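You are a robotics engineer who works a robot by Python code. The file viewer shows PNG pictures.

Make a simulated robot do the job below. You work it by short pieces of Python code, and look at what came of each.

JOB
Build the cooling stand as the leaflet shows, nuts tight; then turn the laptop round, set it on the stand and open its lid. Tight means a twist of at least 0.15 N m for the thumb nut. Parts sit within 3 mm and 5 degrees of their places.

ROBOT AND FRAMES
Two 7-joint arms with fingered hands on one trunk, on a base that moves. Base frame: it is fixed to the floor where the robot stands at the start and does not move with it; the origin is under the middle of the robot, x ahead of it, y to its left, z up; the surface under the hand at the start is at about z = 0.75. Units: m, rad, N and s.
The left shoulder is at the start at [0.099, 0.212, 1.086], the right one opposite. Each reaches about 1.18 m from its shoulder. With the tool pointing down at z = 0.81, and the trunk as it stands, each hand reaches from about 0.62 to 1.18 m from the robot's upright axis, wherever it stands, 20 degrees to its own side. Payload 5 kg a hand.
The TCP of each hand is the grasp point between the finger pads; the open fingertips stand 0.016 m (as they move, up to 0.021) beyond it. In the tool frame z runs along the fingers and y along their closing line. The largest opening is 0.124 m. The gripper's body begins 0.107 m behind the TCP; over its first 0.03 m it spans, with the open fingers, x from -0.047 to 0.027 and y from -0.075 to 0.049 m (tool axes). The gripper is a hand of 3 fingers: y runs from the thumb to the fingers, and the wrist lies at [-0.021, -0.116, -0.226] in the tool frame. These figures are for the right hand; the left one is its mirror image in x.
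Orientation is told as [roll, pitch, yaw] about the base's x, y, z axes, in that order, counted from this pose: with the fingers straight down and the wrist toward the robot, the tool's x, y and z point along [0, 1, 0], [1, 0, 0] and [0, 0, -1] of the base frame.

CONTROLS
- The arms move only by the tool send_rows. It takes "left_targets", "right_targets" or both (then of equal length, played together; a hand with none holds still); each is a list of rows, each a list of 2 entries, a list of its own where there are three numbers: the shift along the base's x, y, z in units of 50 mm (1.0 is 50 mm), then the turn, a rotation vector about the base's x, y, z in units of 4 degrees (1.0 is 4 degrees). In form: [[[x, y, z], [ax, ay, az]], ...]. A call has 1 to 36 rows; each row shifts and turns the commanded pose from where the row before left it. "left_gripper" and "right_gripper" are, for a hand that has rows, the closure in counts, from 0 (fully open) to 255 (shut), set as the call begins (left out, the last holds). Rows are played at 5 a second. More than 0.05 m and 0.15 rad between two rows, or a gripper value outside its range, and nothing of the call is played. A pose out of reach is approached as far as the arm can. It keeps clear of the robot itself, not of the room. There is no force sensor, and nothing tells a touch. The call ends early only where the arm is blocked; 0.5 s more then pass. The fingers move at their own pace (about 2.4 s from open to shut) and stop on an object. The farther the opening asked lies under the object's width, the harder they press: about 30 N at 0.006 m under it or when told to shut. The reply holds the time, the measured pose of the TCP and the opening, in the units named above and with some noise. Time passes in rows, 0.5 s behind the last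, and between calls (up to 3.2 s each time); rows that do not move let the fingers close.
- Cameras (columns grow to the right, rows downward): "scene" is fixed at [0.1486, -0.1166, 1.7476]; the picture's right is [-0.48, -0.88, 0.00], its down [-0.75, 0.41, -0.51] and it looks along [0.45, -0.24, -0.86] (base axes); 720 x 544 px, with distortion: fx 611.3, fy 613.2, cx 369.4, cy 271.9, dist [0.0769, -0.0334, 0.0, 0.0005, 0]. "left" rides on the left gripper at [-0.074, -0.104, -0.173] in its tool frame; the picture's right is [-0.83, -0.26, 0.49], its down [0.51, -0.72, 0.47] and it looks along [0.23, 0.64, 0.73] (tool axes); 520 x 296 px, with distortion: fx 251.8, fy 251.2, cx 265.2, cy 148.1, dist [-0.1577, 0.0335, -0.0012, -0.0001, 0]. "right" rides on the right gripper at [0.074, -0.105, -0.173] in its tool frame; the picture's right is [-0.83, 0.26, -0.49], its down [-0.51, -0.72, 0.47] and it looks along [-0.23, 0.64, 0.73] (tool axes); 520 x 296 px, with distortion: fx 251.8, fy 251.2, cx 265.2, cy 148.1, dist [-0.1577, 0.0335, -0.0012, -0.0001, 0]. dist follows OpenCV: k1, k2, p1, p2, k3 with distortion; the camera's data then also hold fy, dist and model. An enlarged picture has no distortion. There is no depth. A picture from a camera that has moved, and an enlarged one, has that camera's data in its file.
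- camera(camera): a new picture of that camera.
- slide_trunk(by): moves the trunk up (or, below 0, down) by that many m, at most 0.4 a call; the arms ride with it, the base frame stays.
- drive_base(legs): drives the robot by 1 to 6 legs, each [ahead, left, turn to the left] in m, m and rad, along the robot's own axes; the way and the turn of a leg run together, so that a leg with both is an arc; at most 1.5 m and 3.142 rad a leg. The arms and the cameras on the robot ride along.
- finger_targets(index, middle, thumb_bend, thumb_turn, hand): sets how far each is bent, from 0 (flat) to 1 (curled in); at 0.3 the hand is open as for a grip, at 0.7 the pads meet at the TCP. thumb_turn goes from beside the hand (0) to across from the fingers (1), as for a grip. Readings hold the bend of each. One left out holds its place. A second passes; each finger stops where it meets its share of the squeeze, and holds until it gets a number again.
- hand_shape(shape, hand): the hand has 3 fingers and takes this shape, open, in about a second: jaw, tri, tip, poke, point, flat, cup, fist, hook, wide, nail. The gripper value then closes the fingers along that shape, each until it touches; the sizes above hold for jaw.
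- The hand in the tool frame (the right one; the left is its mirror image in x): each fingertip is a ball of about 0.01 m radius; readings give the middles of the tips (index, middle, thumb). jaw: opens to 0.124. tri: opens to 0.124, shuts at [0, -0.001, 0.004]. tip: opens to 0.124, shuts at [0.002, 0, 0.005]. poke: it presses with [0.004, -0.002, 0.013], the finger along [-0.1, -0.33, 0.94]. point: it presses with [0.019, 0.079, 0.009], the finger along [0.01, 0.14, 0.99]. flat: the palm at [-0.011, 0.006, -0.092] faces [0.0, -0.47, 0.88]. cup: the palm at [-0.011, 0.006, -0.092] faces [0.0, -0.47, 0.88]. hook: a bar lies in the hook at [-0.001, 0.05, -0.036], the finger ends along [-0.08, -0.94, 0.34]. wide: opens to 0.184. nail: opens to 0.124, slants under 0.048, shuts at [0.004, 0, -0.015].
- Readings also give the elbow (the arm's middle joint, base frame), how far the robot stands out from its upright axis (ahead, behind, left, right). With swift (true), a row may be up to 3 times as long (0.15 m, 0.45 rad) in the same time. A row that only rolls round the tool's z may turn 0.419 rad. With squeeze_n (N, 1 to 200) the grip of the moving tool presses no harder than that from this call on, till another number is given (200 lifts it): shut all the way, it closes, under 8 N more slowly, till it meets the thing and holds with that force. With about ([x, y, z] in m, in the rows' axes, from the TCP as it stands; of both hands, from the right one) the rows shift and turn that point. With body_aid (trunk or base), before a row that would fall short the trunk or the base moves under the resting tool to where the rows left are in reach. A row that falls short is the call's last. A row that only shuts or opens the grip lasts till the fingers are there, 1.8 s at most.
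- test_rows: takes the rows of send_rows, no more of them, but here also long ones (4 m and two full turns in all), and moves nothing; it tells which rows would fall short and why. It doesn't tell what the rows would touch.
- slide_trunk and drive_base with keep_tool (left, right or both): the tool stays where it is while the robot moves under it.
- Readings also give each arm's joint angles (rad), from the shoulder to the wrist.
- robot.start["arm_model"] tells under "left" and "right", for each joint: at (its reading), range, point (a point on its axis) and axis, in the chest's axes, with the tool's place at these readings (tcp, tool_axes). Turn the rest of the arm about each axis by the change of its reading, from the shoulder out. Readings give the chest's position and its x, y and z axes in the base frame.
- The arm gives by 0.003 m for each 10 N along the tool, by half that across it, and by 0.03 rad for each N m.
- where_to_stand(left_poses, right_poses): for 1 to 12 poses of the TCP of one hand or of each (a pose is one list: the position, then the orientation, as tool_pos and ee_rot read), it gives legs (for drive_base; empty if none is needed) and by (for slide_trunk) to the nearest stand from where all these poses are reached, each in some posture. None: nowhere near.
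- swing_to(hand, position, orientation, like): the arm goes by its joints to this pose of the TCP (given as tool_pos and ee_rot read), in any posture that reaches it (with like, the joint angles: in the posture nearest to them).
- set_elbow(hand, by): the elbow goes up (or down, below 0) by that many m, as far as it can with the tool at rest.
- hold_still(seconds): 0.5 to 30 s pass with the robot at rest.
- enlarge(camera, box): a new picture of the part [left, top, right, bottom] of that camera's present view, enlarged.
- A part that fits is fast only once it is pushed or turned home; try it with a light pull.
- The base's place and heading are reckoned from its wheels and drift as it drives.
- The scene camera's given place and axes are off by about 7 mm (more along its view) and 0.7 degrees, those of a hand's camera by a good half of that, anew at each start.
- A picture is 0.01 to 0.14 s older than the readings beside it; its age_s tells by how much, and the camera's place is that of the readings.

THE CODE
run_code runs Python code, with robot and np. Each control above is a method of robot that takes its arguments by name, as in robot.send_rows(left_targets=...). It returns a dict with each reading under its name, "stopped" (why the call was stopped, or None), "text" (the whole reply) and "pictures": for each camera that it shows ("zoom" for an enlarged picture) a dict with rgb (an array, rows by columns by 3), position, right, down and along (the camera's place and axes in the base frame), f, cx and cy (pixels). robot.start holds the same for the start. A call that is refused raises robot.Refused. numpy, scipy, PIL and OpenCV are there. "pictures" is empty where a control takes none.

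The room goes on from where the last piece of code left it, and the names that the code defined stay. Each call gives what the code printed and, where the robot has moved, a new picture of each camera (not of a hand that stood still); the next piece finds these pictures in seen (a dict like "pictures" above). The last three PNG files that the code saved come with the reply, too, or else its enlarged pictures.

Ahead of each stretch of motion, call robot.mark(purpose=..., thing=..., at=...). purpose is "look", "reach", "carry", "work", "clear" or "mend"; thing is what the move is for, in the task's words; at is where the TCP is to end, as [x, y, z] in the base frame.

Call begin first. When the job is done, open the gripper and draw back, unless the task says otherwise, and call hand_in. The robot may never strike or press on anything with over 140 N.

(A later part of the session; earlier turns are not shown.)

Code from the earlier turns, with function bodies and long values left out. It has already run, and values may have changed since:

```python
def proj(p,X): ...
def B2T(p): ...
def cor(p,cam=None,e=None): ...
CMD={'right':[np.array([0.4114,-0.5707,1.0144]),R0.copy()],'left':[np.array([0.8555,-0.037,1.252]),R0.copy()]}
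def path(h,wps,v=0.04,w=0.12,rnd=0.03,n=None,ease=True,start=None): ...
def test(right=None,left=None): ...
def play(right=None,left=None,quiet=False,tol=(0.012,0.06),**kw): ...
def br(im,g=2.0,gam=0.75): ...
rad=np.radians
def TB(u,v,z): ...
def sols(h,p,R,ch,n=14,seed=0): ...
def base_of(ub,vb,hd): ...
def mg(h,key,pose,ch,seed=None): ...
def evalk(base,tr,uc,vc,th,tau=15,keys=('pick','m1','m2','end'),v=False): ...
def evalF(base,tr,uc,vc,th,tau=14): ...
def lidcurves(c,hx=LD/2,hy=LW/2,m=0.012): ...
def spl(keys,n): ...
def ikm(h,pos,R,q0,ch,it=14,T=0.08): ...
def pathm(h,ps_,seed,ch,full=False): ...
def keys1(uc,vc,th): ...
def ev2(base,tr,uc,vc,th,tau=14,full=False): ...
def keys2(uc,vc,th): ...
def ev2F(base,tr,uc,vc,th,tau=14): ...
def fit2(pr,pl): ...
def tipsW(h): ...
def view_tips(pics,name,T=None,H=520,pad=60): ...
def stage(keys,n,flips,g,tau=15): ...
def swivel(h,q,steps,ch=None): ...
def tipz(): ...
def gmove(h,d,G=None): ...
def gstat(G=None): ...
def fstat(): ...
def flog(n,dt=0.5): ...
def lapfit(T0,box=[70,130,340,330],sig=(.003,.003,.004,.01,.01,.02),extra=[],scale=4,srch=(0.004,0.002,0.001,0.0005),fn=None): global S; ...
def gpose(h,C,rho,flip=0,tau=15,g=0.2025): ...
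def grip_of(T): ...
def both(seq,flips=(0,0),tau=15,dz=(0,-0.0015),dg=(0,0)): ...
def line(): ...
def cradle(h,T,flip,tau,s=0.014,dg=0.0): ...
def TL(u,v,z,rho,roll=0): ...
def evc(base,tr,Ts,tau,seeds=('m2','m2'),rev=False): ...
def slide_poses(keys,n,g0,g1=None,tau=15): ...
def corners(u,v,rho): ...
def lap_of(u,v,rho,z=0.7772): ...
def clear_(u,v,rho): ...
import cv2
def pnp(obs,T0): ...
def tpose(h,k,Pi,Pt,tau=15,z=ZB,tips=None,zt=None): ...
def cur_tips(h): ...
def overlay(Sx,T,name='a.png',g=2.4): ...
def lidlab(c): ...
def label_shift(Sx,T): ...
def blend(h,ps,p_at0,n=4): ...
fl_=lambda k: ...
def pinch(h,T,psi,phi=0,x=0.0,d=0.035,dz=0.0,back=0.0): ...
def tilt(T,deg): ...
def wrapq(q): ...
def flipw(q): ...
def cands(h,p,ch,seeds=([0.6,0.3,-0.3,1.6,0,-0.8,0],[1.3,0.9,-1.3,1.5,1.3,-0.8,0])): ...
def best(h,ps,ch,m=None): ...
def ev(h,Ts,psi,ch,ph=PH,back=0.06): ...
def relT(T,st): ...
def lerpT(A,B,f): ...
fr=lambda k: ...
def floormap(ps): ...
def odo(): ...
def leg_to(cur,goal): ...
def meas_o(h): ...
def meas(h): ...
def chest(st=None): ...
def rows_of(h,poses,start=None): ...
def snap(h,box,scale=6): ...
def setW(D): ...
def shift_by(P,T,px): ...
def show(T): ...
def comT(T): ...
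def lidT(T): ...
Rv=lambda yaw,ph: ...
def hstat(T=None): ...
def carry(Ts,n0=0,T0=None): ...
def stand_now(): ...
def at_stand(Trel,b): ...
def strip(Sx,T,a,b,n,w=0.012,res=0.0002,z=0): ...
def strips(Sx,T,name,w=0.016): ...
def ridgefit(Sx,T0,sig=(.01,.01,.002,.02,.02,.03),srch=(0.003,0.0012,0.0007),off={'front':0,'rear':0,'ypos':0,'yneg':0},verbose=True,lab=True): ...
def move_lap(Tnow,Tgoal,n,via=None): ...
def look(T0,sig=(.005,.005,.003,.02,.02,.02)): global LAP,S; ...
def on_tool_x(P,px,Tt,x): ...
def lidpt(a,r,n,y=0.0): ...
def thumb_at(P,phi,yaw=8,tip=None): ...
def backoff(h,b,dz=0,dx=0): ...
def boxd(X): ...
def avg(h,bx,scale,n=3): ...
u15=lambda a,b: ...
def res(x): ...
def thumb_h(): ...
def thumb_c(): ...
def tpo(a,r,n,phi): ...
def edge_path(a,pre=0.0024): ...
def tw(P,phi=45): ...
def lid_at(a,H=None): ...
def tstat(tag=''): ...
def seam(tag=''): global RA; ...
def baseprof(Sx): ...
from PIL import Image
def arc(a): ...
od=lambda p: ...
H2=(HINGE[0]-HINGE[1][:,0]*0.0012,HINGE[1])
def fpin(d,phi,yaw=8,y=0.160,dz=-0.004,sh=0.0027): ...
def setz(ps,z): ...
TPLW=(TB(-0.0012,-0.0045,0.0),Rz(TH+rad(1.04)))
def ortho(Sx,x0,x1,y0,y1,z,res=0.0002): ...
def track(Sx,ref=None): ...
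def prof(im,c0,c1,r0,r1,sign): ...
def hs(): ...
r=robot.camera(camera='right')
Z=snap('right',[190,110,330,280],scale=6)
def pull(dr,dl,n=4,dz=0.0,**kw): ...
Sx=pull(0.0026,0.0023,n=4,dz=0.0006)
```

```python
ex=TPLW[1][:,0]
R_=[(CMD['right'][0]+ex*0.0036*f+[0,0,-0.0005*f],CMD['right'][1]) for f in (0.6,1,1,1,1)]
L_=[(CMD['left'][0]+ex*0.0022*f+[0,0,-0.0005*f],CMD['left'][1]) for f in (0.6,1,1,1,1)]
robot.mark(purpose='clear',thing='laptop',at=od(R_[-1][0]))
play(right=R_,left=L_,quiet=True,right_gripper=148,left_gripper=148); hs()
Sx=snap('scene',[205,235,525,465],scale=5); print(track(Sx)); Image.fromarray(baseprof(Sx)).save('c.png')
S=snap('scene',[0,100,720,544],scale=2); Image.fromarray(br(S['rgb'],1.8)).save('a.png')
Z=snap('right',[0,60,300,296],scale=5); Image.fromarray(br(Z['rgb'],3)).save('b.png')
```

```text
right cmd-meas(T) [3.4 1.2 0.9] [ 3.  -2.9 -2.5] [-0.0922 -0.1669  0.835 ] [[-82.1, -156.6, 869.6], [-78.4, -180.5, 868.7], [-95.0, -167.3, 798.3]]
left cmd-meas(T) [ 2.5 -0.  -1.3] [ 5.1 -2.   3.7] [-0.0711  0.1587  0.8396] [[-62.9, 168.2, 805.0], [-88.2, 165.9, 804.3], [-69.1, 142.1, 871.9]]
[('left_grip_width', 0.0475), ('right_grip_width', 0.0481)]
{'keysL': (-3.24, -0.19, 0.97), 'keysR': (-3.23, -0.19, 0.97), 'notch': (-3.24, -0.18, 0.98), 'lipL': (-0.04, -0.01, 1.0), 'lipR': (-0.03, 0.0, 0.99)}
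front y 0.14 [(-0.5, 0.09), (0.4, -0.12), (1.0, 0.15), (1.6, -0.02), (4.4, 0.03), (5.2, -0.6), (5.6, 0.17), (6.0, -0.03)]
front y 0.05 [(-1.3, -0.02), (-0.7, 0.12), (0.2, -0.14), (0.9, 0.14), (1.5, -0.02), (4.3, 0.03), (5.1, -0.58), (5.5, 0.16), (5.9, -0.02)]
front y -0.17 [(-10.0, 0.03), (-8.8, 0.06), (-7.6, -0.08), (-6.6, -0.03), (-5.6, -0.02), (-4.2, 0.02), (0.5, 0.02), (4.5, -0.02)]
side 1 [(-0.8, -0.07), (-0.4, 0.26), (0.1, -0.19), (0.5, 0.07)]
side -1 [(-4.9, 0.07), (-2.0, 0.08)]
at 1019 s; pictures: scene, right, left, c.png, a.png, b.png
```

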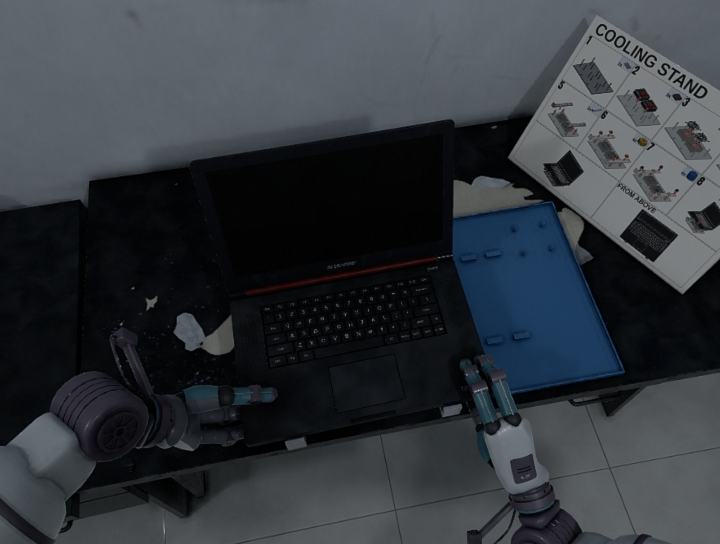

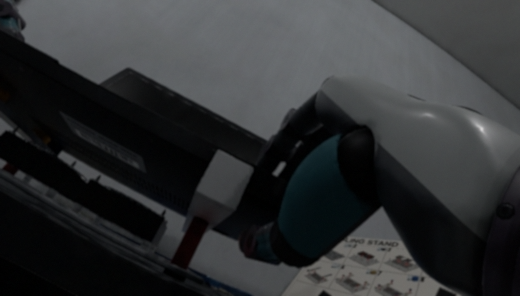

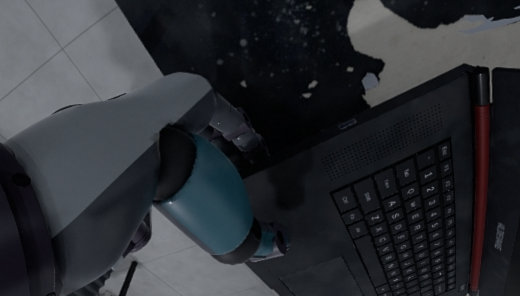

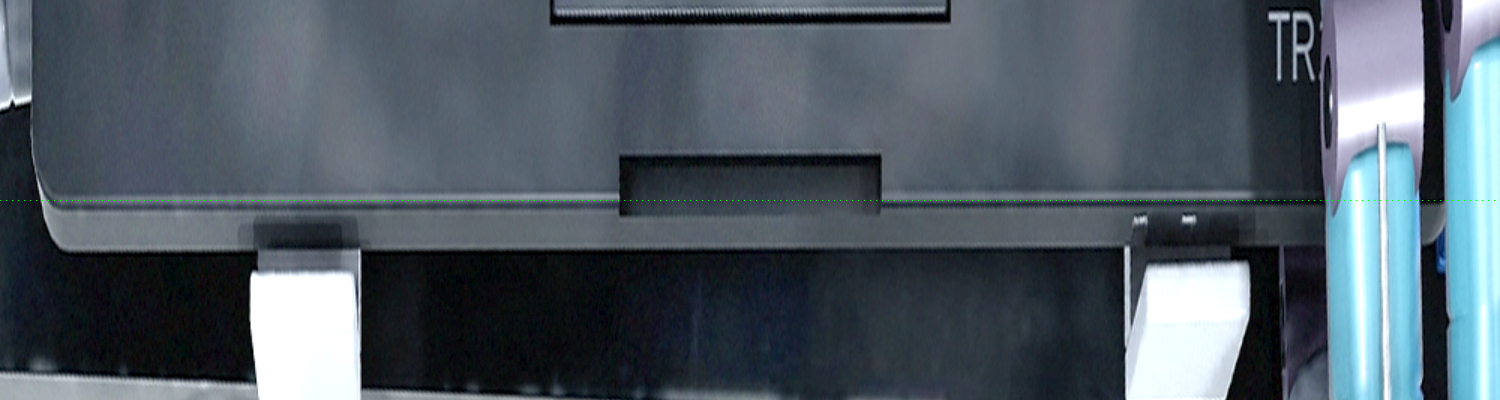

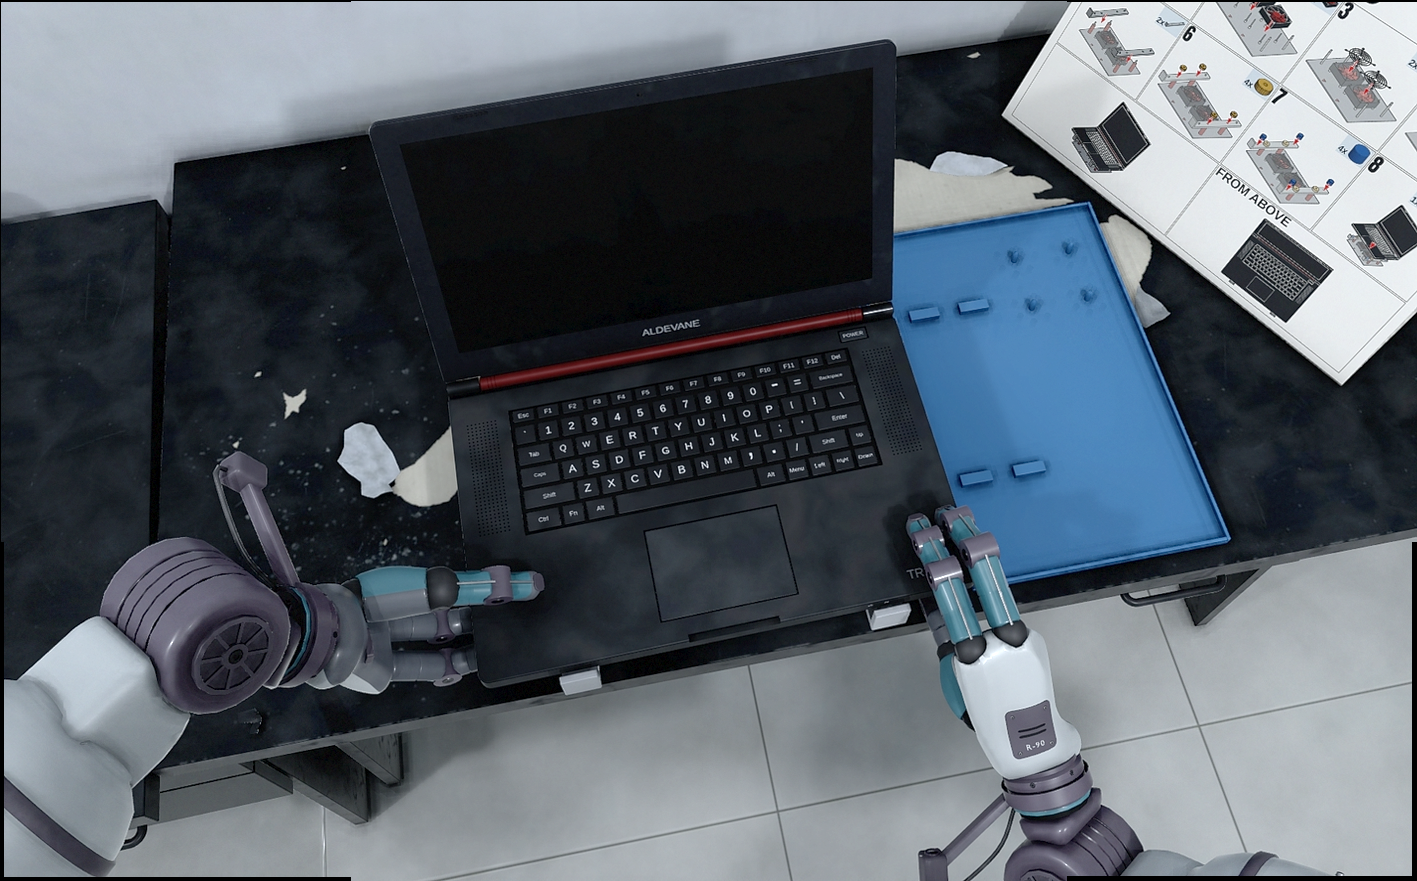

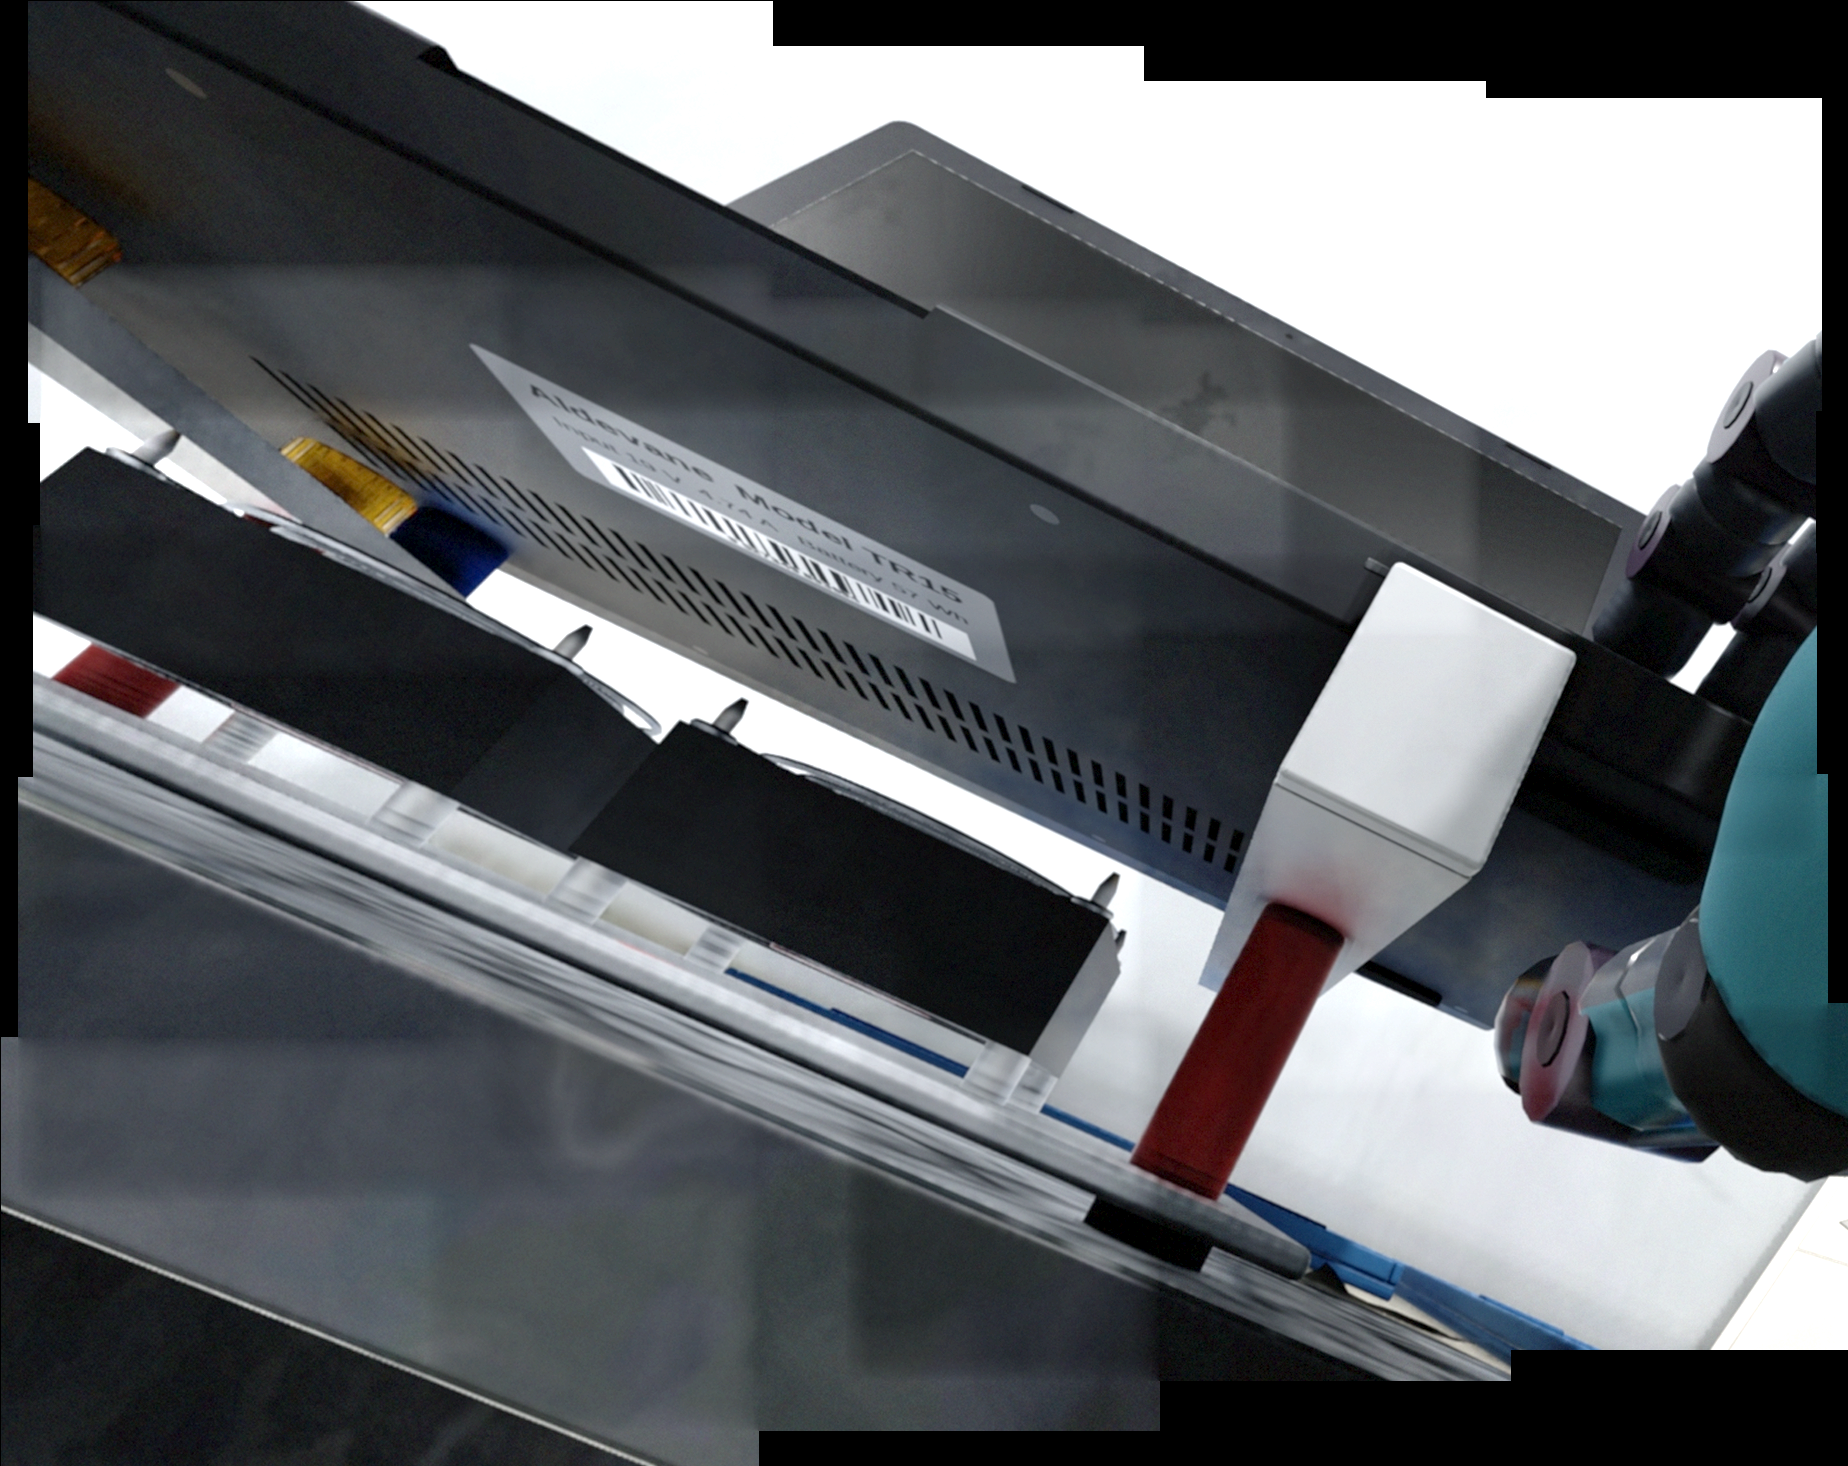

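```python
bR=backoff('right',0.065,dz=0.002); bL=backoff('left',0.07,dz=0.002)
eR=(TB(-0.215,-0.25,0.93),Rv(12,180-24)); eL=(TB(-0.135,0.315,0.95),CMD['left'][1])
a1=path('right',[bR,eR],v=0.028,w=0.08,rnd=0.012,n=9); a2=path('left',[bL,eL],v=0.028,w=0.08,rnd=0.012,n=9)
t=test(right=a1,left=a2); print(t)
for (p,R),(q,Q) in zip(a1,a2): print((1000*B2T(p+R@[0,-0.05,0.004])).round(), (1000*B2T(q+Q@[0,0.05,0.004])).round())
assert t.startswith('every row')
robot.mark(purpose='clear',thing='laptop',at=od(eR[0]))
play(right=a1,left=a2,quiet=True,right_gripper=0,left_gripper=0); hs()
Sx=snap('scene',[205,235,525,465],scale=5); print(track(Sx)); baseprof(Sx)
S=snap('scene',[0,0,720,544],scale=2.2); Image.fromarray(br(S['rgb'],1.8)).save('a.png')
S2=snap('scene',[170,100,480,310],scale=4); C2=cor(S2); im=br(S2['rgb'],2.5).copy(); H3=(H2[0]-ex*0.0032,H2[1])
for a,c in ((105,(255,0,0)),(110,(0,255,0)),(115,(0,128,255))):
    aa=rad(a); pts=[np.ravel(proj(C2,H3[0]+H3[1]@np.array([r_*np.cos(aa),y_,r_*np.sin(aa)])))[:2] for r_,y_ in ((0.0,-0.192),(0.2496,-0.192),(0.2496,0.192),(0,0.192))]
    cv2.polylines(im,[np.int32(np.round(pts))],False,c,1)
Image.fromarray(im).save('b.png')
```

```text
every row is in reach
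left fingertips at the last pose, as now bent (base frame): [[0.482, 0.059, 0.915], [0.458, 0.064, 0.914], [0.469, 0.036, 0.981]]
right fingertips at the last pose, as now bent (base frame): [[0.248, -0.457, 0.96], [0.245, -0.48, 0.959], [0.216, -0.462, 0.893]]
[-105. -168.  786.] [-72. 187. 791.]
[-126. -171.  787.] [-75. 210. 792.]
[-152. -175.  789.] [-79. 239. 794.]
[-170. -188.  803.] [-89. 258. 811.]
[-184. -203.  821.] [-100.  275.  833.]
[-199. -219.  840.] [-112.  292.  854.]
[-213. -234.  859.] [-123.  309.  875.]
[-225. -246.  874.] [-132.  322.  893.]
[-231. -253.  883.] [-137.  330.  902.]
right cmd-meas(T) [ 2.3  0.1 -0.5] [ 0.8 -3.8 -6.4] [-0.2173 -0.2501  0.9305] [[-187.2, -233.7, 992.1], [-180.1, -258.8, 993.1], [-245.3, -255.8, 863.4]]
left cmd-meas(T) [2.2 0.3 0. ] [ 4.1 -2.1  0.7] [-0.1372  0.3147  0.95  ] [[-130.8, 333.8, 887.1], [-155.6, 334.8, 881.9], [-133.6, 286.2, 1016.0]]
[('left_grip_width', 0.1158), ('right_grip_width', 0.1173)]
{'keysL': (-3.24, -0.19, 0.97), 'keysR': (-3.23, -0.19, 0.97), 'notch': (-3.24, -0.18, 0.98), 'lipL': (-0.05, 0.0, 0.99), 'lipR': (-0.03, -0.01, 0.98)}
front y 0.14 [(-0.5, 0.07), (0.4, -0.11), (1.0, 0.14), (1.6, -0.02), (4.4, 0.03), (5.3, -0.6), (5.6, 0.23), (6.0, -0.02)]
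front y 0.05 [(-1.3, -0.02), (-0.7, 0.11), (0.2, -0.14), (0.9, 0.14), (1.5, -0.02), (4.3, 0.03), (5.1, -0.59), (5.5, 0.15), (5.9, -0.02)]
front y -0.17 [(-11.9, -0.1), (-11.4, 0.02), (-1.5, -0.02), (-1.0, 0.12), (-0.1, -0.22), (0.4, 0.18), (1.1, -0.02), (3.9, 0.04), (4.6, -0.37), (5.1, 0.08)]
side 1 [(-0.9, -0.05), (-0.4, 0.16), (0.2, -0.47), (0.5, 0.18)]
side -1 [(-1.0, -0.12), (-0.6, 0.35), (0.1, -0.06)]
at 1026 s; pictures: scene, right, left, a.png, b.png
```

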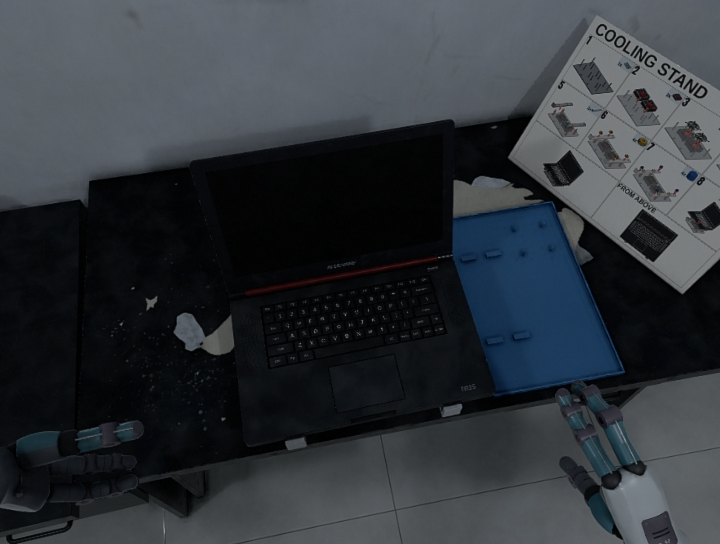

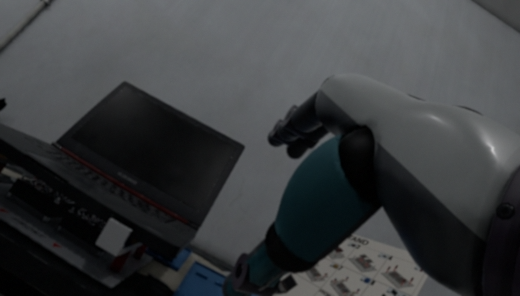

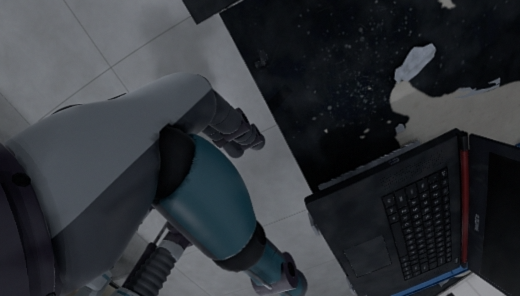

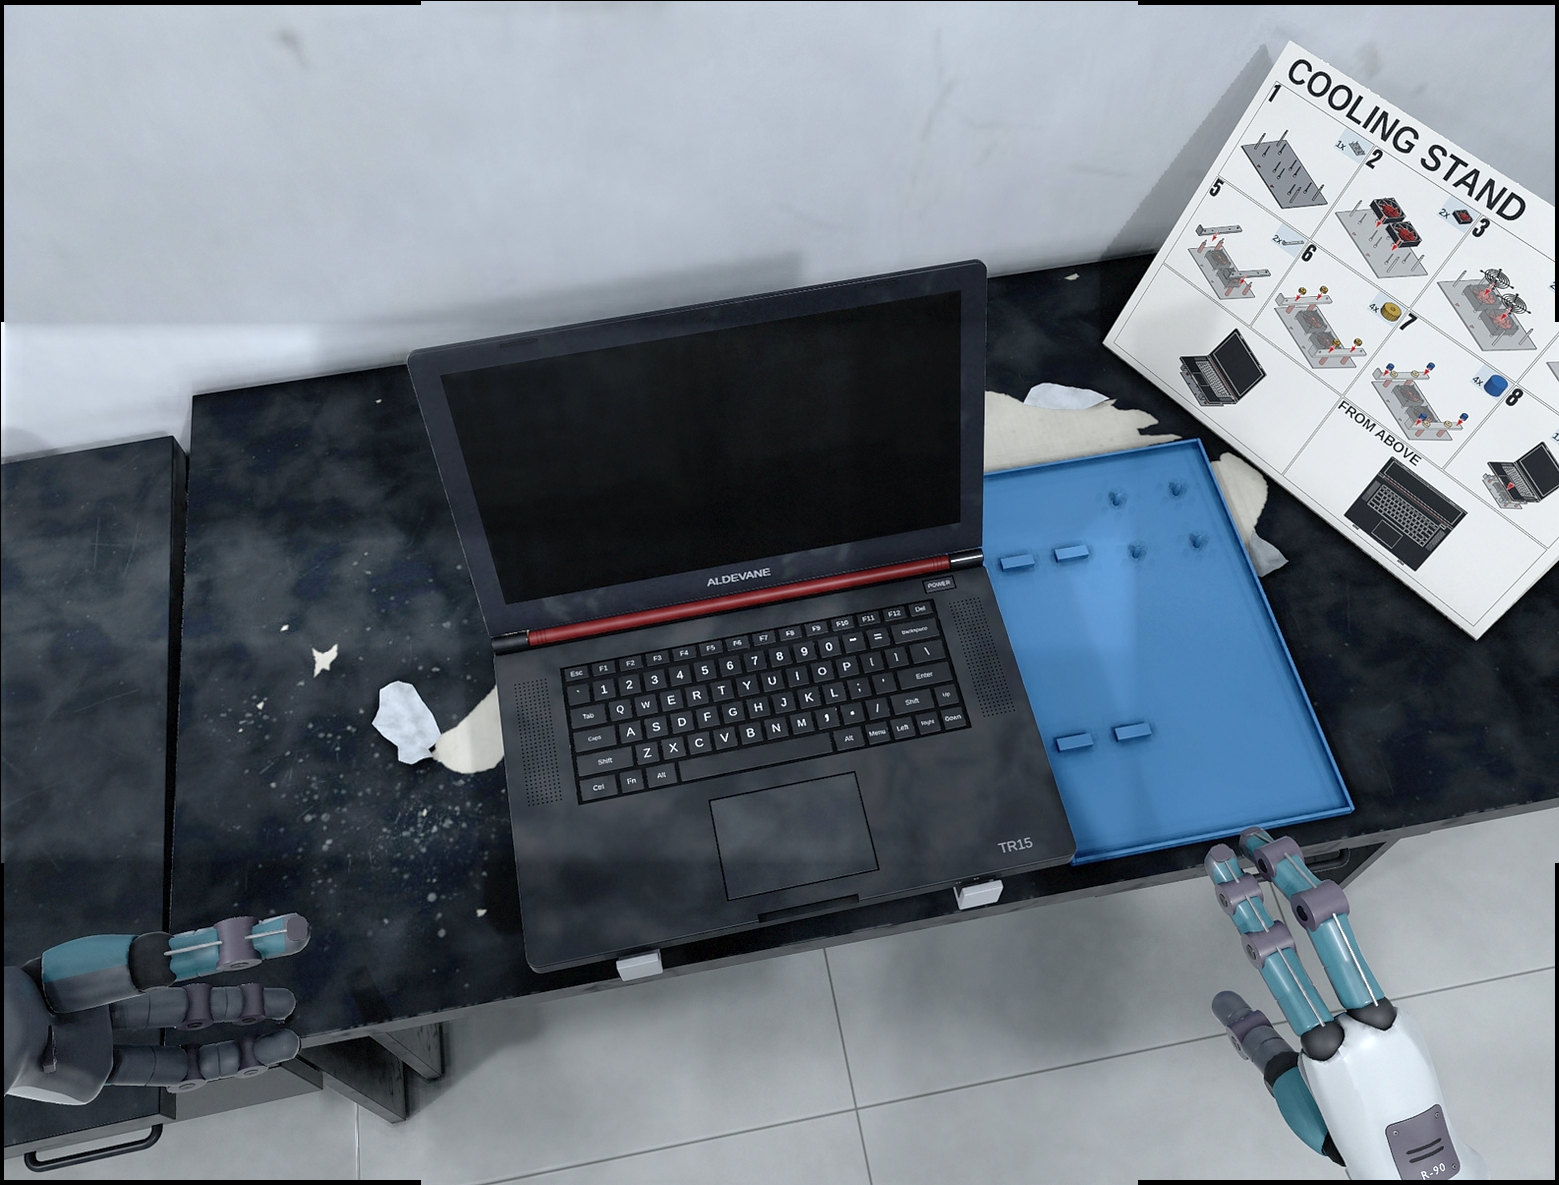

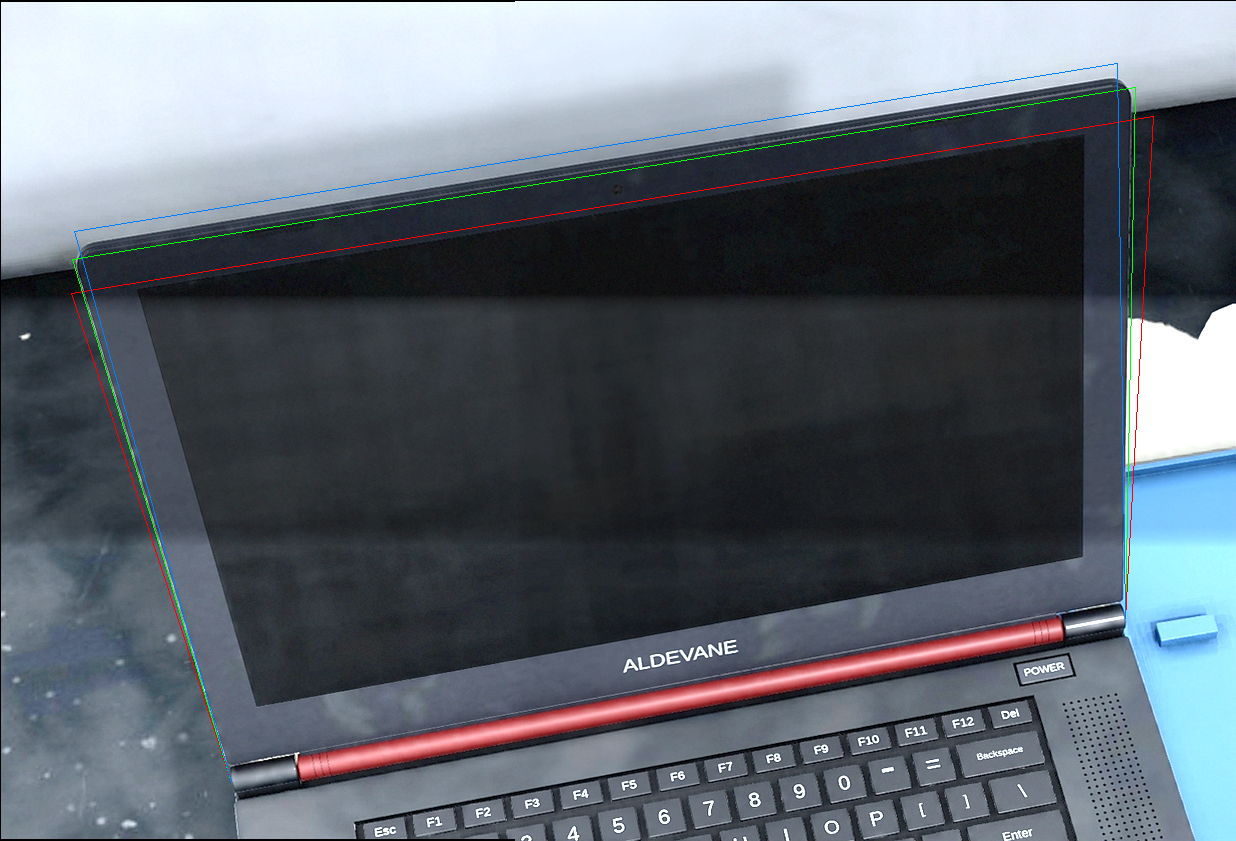

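```python
Z=snap('right',[0,130,200,296],scale=6); Image.fromarray(br(Z['rgb'],3)).save('a.png')
Z=snap('left',[280,90,520,296],scale=5); Image.fromarray(br(Z['rgb'],2.2)).save('b.png')
```

```text
at 1030 s; pictures: a.png, b.png
```

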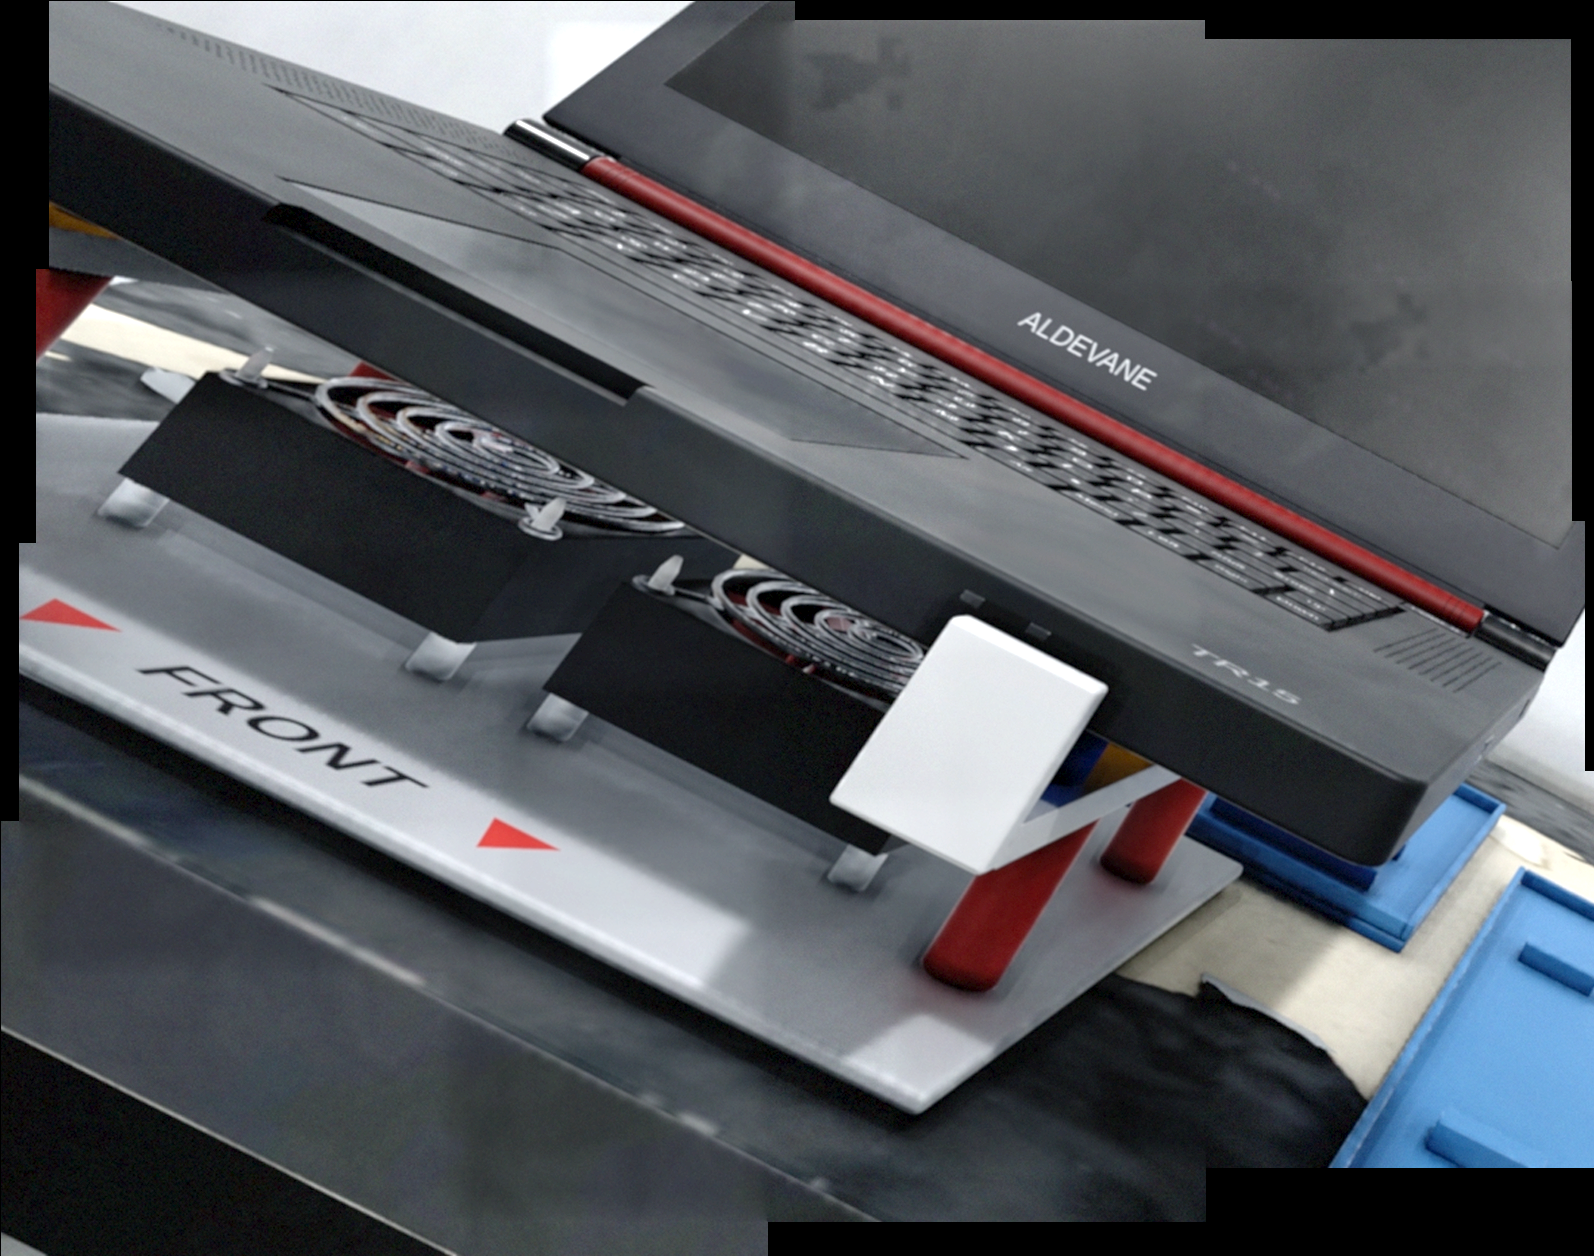

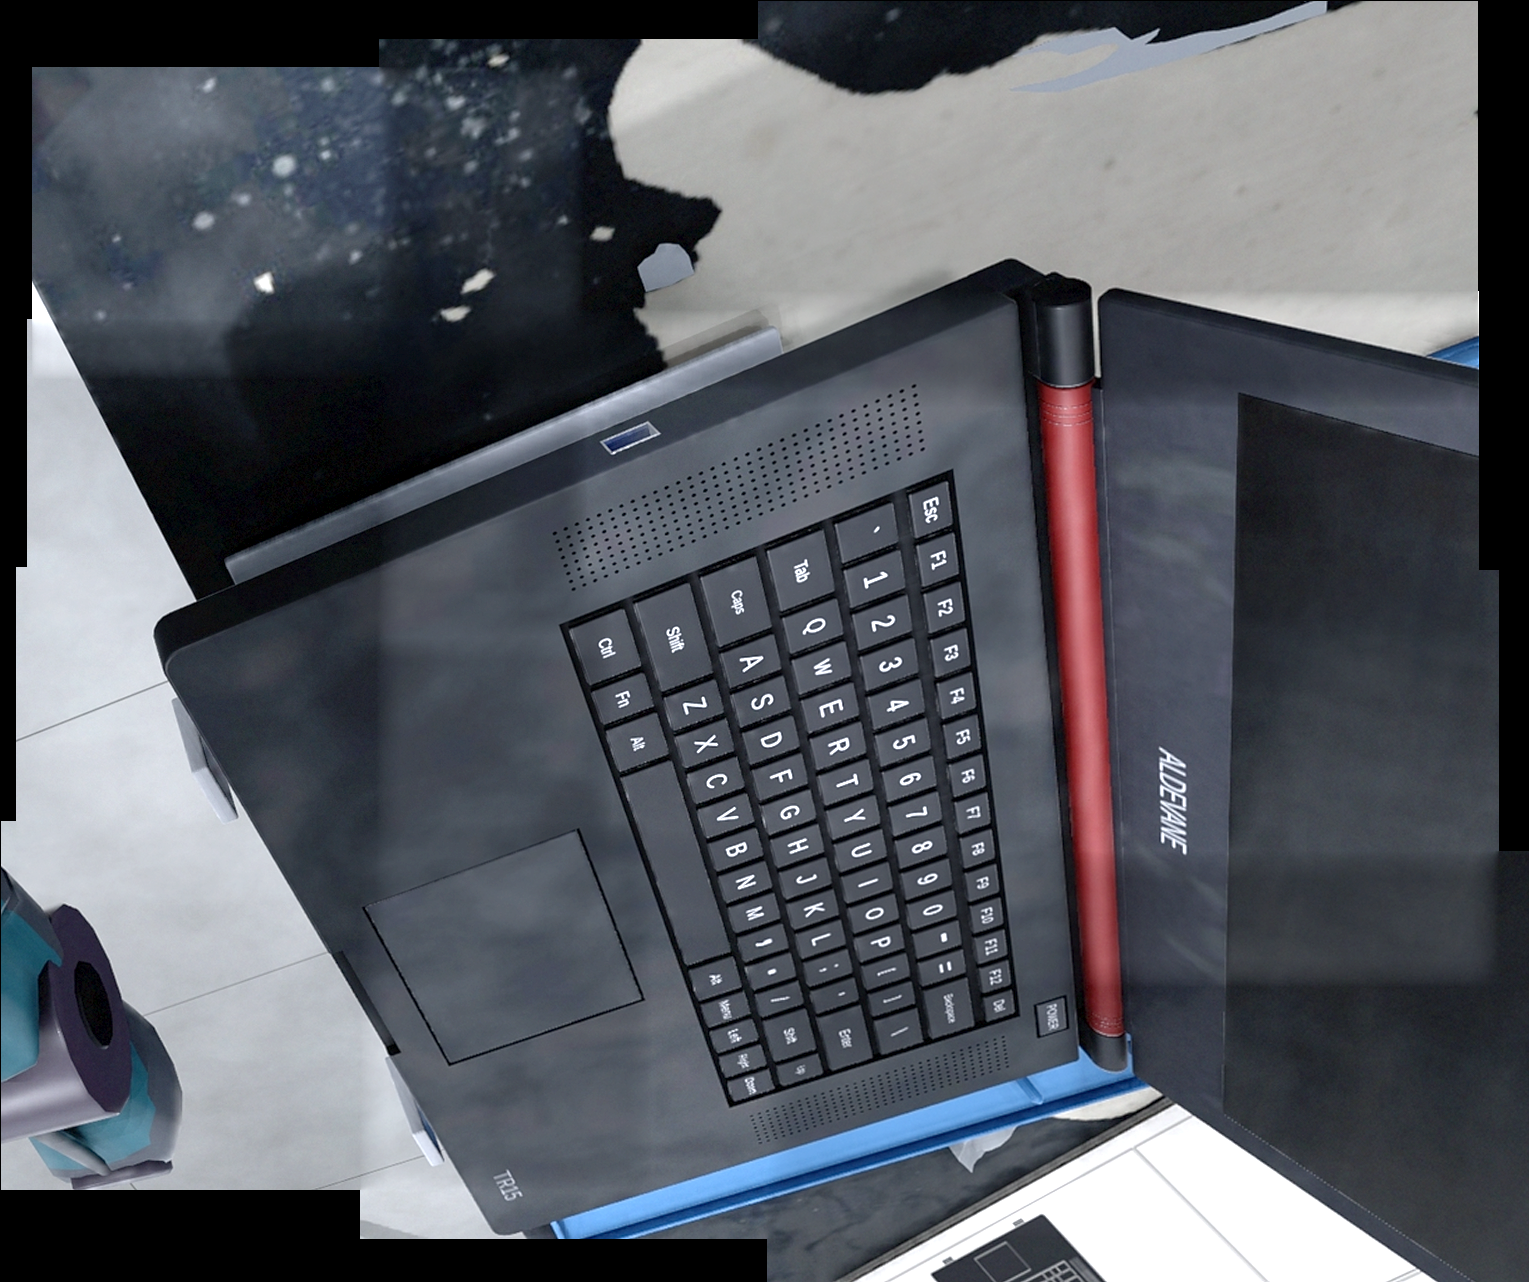

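Request:
hand_in()

```text
Handed in.
```

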